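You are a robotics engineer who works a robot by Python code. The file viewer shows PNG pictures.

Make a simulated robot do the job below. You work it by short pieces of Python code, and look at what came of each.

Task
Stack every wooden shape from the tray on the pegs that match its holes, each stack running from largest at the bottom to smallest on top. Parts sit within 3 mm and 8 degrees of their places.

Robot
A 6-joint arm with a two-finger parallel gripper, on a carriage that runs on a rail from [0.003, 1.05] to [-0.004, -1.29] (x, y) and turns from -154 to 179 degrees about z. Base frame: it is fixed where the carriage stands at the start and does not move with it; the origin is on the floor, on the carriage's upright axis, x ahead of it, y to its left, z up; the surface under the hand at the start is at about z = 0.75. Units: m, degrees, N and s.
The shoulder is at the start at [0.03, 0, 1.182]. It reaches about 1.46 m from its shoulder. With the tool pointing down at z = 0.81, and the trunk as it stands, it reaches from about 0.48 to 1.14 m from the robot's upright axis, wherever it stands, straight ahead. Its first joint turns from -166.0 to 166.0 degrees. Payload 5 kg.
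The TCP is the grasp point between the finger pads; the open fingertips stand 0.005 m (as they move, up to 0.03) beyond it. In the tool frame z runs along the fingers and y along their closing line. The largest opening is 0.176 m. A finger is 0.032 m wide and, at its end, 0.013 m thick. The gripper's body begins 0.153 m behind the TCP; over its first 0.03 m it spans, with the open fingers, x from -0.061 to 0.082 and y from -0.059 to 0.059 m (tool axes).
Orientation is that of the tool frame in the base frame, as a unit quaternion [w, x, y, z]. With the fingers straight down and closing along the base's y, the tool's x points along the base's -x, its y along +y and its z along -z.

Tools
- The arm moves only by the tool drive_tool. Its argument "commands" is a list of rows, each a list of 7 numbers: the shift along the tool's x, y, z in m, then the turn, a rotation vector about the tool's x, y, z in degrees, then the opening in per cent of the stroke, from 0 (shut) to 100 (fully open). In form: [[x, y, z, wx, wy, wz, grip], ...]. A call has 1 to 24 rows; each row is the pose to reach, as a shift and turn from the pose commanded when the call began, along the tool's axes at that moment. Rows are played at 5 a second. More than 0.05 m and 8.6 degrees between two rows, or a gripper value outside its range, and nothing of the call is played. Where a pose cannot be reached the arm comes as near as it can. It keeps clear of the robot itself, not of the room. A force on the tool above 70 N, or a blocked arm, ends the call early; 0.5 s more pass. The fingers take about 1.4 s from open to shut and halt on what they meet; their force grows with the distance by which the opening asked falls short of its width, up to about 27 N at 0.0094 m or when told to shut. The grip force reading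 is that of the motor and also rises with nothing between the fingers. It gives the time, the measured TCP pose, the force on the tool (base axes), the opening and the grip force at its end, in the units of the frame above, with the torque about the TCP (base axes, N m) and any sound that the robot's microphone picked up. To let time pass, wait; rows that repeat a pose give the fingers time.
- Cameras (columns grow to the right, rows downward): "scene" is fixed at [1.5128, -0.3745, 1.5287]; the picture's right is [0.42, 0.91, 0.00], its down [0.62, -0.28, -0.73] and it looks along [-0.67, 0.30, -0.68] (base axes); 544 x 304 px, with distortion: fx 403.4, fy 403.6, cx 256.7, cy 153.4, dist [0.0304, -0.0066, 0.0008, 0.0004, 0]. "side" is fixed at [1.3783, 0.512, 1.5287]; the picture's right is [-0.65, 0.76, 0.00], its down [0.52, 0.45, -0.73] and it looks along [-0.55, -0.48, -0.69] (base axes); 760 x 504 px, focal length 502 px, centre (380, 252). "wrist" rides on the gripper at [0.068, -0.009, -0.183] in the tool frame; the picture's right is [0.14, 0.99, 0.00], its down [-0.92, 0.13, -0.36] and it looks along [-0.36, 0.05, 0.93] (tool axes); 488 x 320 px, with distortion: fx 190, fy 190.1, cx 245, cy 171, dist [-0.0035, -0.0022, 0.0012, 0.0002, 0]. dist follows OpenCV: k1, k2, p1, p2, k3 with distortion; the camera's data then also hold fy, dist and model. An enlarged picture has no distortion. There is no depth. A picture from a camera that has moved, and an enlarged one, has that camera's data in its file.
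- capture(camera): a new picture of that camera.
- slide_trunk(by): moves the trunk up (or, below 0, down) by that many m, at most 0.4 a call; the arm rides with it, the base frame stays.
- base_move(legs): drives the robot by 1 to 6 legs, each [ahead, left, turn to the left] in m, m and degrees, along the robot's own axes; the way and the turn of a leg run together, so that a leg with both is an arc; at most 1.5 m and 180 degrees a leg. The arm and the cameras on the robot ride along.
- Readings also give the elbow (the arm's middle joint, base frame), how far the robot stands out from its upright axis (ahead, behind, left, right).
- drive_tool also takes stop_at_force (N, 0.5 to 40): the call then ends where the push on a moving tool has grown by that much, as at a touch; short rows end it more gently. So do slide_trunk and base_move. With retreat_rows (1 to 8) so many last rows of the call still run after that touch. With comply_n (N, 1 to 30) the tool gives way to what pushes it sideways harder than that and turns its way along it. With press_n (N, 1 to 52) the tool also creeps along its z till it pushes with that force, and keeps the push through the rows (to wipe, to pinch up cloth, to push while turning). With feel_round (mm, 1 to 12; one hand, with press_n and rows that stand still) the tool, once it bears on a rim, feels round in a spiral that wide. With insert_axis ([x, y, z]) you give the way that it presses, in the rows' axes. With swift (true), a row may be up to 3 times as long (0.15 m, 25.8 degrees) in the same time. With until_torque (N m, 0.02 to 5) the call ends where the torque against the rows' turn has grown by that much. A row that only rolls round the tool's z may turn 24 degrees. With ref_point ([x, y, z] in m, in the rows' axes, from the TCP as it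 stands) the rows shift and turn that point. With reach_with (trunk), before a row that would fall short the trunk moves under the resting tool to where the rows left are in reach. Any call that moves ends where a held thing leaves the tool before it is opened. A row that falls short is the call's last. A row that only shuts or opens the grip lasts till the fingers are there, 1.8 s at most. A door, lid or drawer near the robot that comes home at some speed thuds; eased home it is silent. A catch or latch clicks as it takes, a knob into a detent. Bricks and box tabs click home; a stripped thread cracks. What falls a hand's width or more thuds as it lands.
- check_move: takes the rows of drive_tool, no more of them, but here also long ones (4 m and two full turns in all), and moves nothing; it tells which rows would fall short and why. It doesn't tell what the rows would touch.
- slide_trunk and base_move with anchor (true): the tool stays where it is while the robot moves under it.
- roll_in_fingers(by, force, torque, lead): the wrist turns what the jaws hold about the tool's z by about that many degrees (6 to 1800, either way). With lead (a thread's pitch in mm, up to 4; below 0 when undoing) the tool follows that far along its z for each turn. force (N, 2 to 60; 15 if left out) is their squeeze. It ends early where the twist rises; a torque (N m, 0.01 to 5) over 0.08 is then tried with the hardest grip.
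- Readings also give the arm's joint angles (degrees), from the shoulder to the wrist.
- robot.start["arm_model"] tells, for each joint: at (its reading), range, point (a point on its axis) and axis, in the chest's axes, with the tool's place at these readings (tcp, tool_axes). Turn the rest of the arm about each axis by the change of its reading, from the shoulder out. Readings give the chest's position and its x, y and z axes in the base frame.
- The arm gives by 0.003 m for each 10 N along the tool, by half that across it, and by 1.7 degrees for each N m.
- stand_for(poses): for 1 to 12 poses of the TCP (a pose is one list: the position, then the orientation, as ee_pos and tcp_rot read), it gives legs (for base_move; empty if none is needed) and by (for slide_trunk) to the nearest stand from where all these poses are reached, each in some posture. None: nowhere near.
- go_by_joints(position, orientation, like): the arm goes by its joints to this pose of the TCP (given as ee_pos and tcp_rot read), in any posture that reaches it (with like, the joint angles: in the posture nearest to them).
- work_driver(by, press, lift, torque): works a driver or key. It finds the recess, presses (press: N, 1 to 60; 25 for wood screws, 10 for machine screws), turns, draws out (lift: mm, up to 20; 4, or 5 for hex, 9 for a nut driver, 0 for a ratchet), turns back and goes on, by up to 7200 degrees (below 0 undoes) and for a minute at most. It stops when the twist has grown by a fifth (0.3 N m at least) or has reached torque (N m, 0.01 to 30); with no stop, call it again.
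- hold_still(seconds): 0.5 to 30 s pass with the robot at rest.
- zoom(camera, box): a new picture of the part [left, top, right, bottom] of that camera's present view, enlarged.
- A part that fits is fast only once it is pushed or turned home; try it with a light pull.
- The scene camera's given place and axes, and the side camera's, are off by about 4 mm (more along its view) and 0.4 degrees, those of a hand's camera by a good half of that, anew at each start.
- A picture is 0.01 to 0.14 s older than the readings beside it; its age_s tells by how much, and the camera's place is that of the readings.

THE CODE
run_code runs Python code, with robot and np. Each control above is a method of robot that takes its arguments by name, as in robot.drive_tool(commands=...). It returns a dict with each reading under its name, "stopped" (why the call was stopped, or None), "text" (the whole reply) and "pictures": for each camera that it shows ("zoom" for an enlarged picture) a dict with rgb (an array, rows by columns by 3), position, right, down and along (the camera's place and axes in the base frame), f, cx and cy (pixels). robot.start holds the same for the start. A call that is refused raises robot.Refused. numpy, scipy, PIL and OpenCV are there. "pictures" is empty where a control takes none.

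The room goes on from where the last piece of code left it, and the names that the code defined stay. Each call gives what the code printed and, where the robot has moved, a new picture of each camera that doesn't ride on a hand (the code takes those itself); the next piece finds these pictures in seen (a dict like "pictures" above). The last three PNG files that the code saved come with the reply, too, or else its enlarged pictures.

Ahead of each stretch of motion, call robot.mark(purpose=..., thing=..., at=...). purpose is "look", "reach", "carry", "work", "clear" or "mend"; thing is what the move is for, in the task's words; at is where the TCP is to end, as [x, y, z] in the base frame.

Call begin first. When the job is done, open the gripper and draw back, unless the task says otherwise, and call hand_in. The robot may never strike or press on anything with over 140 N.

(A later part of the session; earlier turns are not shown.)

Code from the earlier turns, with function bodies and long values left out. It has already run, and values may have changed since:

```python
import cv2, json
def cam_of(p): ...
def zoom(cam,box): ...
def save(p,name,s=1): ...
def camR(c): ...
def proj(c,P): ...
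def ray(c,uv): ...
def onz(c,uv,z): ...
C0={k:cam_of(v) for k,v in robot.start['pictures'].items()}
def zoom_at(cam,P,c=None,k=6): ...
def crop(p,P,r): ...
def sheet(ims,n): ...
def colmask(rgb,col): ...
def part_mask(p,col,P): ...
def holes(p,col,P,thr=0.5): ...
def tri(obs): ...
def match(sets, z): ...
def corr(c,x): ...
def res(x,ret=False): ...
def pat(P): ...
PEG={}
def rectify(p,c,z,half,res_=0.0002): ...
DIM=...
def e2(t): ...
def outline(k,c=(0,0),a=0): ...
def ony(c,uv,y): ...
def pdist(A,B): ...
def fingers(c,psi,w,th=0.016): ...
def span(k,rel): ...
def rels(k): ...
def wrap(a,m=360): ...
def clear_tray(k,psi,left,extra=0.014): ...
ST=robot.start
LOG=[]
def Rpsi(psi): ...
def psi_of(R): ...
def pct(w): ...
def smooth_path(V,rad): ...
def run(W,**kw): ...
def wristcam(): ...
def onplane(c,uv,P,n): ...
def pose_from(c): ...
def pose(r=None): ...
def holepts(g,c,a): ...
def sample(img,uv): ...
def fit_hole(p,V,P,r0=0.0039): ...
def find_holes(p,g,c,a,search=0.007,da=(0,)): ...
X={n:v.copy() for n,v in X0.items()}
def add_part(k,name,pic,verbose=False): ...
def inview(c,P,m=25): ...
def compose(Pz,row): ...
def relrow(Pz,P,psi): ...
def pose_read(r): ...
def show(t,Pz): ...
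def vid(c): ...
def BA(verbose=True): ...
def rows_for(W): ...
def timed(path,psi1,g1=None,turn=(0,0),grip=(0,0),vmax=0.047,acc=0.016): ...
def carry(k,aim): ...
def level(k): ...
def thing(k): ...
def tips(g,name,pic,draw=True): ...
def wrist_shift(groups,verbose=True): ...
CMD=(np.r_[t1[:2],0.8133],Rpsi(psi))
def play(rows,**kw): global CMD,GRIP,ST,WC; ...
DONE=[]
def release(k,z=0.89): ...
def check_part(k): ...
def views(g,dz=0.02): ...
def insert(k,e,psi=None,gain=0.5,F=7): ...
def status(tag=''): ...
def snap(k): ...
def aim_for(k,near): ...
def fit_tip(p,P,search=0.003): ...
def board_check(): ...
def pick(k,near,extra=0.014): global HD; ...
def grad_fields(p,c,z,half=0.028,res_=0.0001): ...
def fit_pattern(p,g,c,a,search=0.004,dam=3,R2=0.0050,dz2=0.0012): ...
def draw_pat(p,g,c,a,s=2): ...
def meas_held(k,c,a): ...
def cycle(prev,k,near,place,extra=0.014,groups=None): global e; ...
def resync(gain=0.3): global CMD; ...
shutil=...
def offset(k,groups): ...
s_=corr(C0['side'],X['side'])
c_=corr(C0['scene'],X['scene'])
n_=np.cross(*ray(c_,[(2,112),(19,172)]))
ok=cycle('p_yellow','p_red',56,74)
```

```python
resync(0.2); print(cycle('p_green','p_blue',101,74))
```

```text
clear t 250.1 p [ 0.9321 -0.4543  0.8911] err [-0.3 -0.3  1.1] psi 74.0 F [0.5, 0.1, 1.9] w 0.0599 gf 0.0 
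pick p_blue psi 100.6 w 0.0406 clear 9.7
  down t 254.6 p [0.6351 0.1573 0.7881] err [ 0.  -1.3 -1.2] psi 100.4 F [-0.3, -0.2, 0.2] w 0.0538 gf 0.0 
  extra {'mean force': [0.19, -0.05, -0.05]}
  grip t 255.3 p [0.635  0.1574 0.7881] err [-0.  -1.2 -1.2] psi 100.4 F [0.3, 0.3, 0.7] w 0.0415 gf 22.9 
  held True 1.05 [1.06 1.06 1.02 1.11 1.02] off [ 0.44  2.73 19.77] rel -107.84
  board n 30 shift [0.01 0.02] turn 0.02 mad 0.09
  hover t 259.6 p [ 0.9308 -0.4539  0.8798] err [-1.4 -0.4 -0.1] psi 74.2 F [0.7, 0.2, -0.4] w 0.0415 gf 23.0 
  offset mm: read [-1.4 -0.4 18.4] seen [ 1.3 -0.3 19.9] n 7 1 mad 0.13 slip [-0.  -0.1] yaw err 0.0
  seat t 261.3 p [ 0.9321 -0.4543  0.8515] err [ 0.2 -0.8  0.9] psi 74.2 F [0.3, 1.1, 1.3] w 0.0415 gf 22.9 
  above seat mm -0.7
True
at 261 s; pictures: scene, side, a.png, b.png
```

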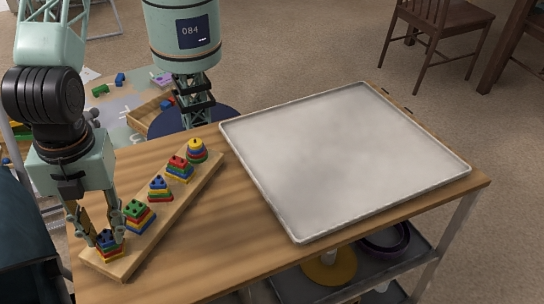

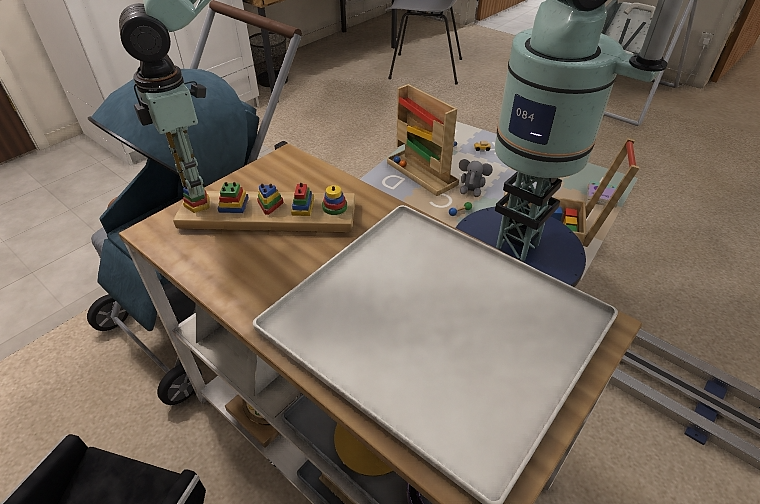

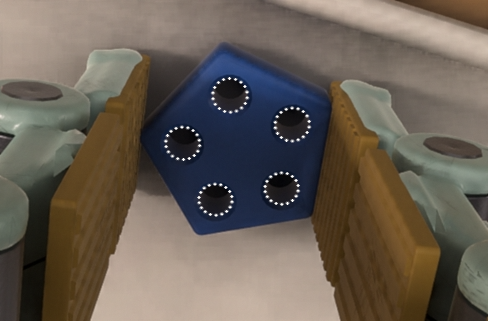

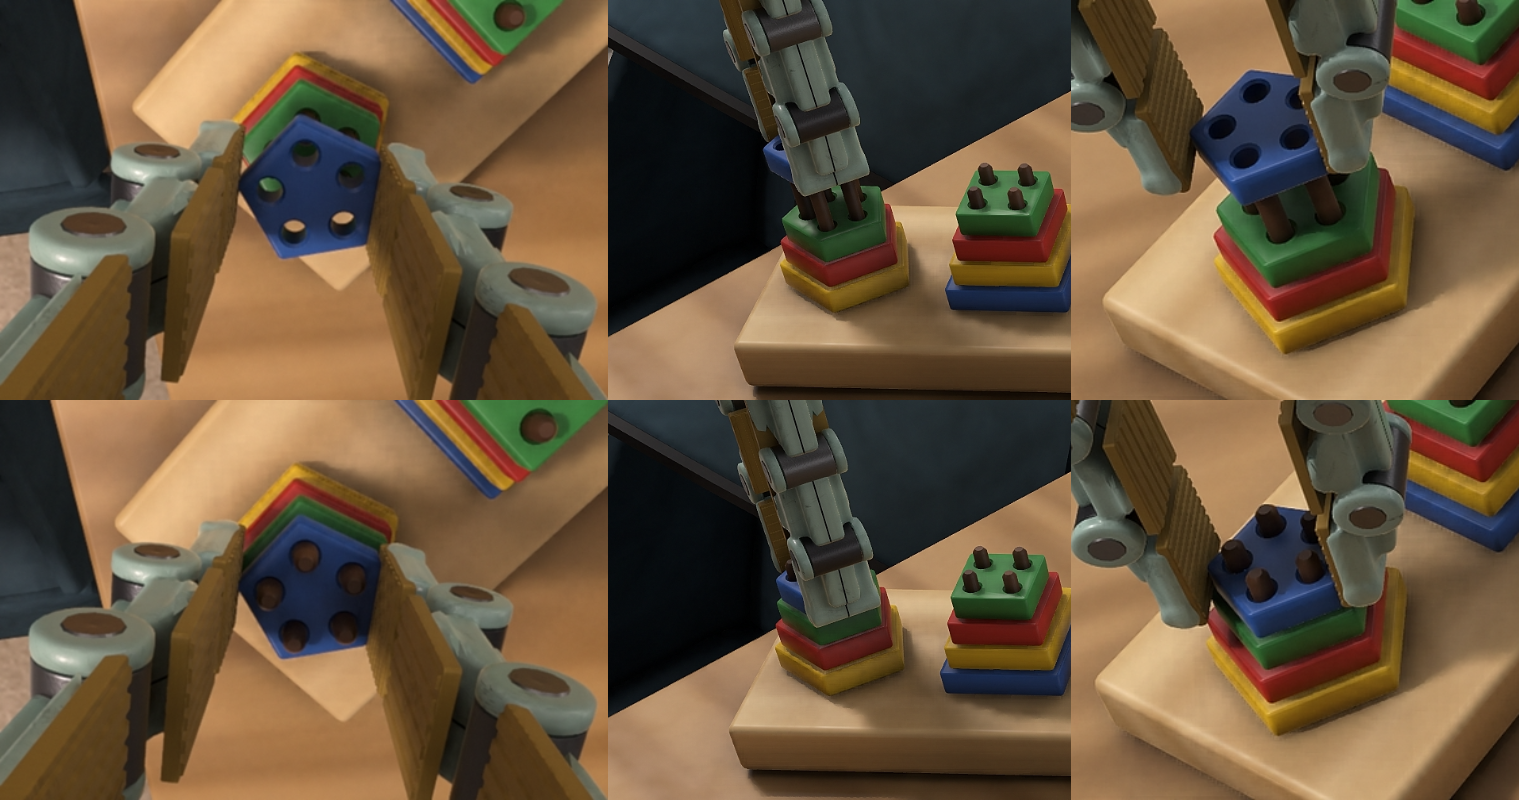

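```python
k='p_blue'; p=CMD[0]; psi=psi_of(CMD[1]); g=pct(ST['gripper_width']+0.012); end=np.array([0.85,-0.36,1.03])
robot.mark(purpose='clear',thing=thing(k),at=end.tolist())
GRIP=g
run([(p,psi,g)]+timed(smooth_path([p,[*p[:2],0.96],end],[(0.06,0.06)]),psi,100.,grip=(0.04,0.0))); status('end'); DONE.append(k)
board_check(); print({g:(PEG[g]['c'].round(4).tolist(),round(PEG[g]['a'],1)) for g in PEG})
ims=[]
for cam,r in (('side',130),('scene',130)):
    for g in PEG:
        c=PEG[g]['c']-[0,0,0.035]; pic=corr(zoom_at(cam,c),X[cam]); im=pic['rgb'].copy()
        for j in DIM:
            if j[0]==g:
                o=outline(j,PEG[g]['c'],PEG[g]['a']); o=o[::3] if g=='c' else o
                o=o[(o-PEG[g]['c'][:2])@(pic['position']-c)[:2]>0] if level(j)<3 else o
                for u in proj(pic,np.c_[o,np.full(len(o),0.7813+0.013*(level(j)+1))]): cv2.circle(im,tuple((u*16).astype(int).tolist()),16,(255,255,255),-1,cv2.LINE_AA,4)
        pic['rgb']=im; ims.append(crop(pic,c,r))
save(sheet(ims,5),'a.png',1.25); save(zoom('side',[165,145,375,270]),'b.png'); save(zoom('scene',[70,130,240,290]),'c.png',1.5)
print(len(DONE),max(np.linalg.norm(l['ft_force']) for l in LOG),[l['text'] for l in LOG if 'thud' in l['text'] or 'sound' in l['text']])
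```

```text
end t 264.4 p [ 0.8504 -0.3602  1.0302] err [ 0.4 -0.2  0.2] psi 74.2 F [-0.2, -0.1, -0.1] w 0.1762 gf 0.1 
  board n 30 shift [0.03 0.02] turn 0.01 mad 0.08
{'c': ([0.7266, -0.1905, 0.8416], 0.0), 'r': ([0.7744, -0.2509, 0.8416], 38.2), 't': ([0.8245, -0.3144, 0.8416], 38.4), 's': ([0.8786, -0.3826, 0.8416], -6.7), 'p': ([0.9326, -0.4508, 0.8416], -33.7)}
20 4.9101934788763675 []
at 264 s; pictures: scene, side, a.png, b.png, c.png
```

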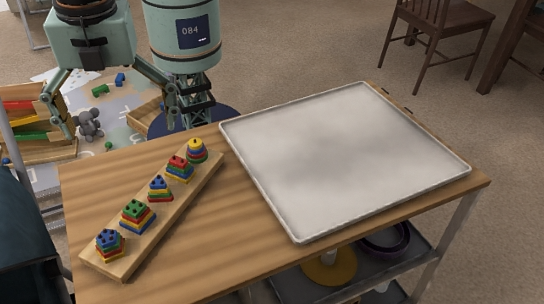

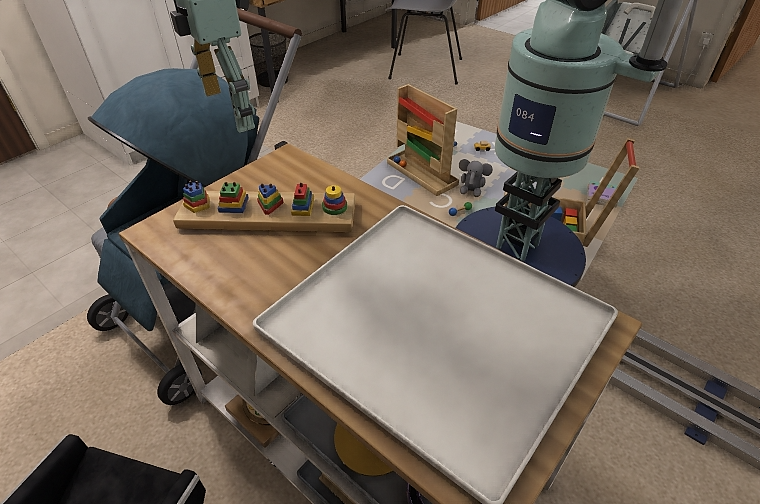

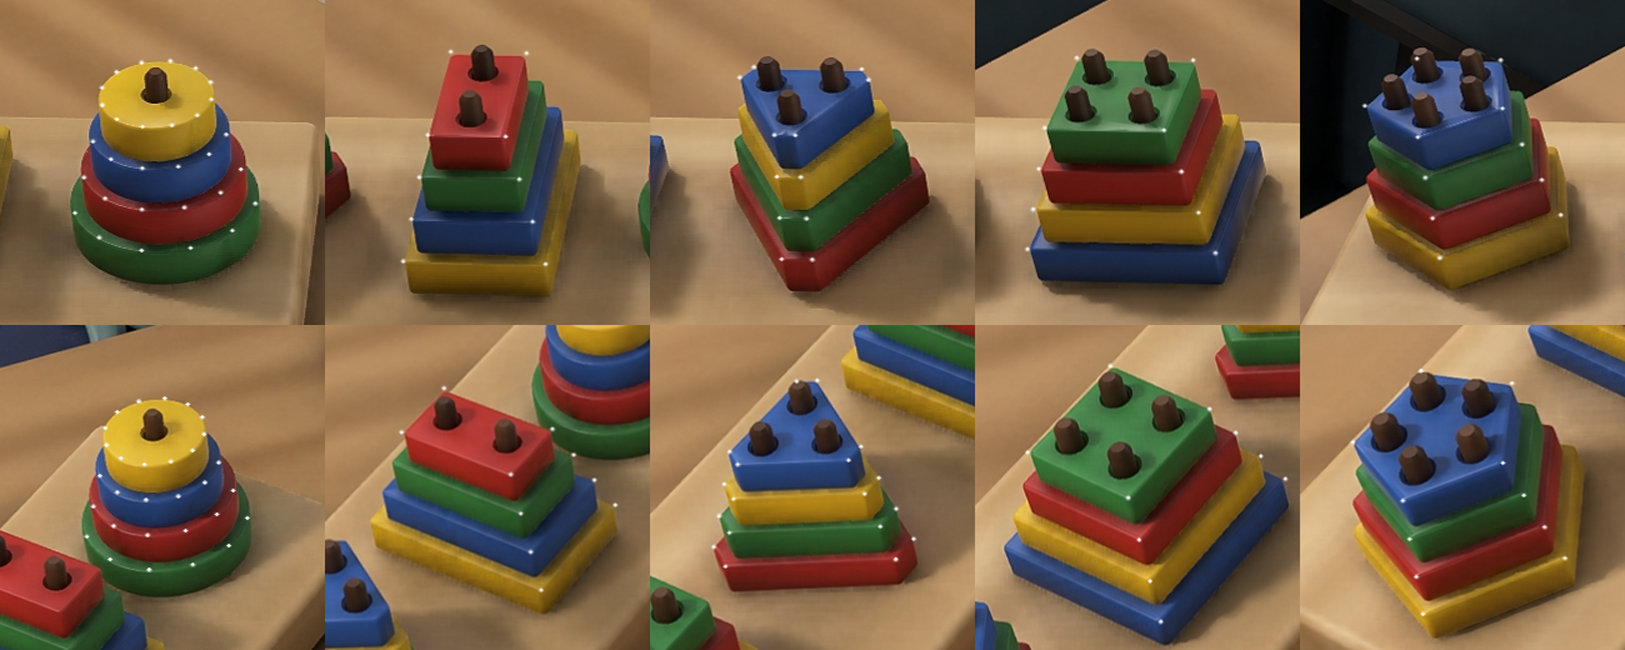

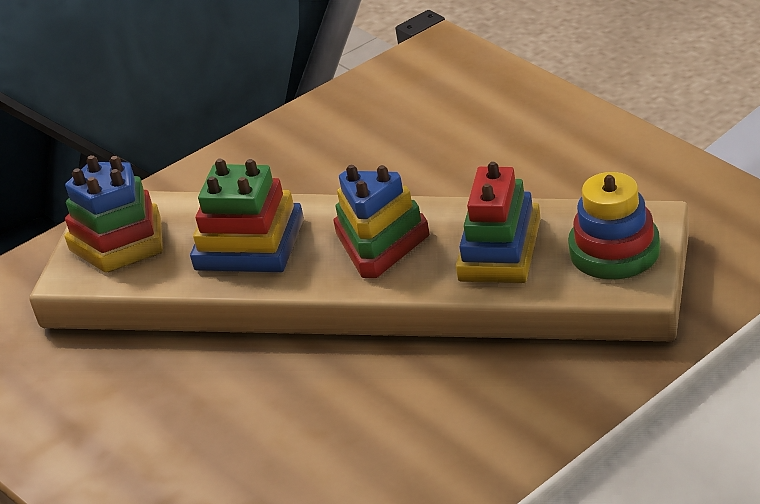

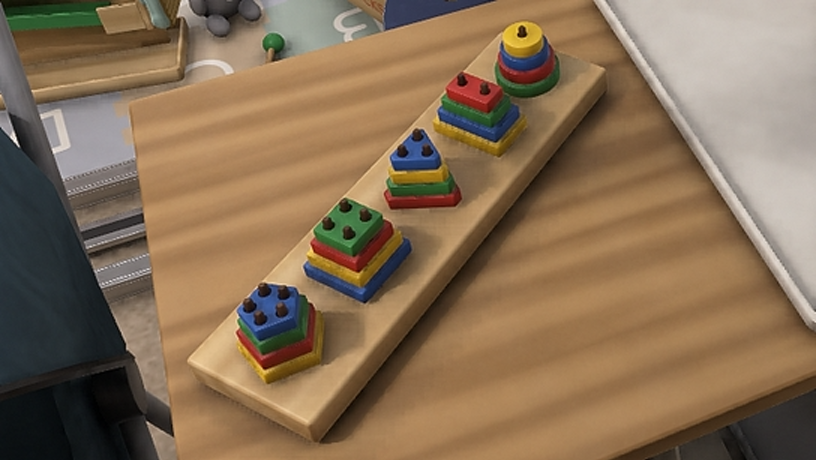

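Request:
hand_in()

```text
Handed in.
```

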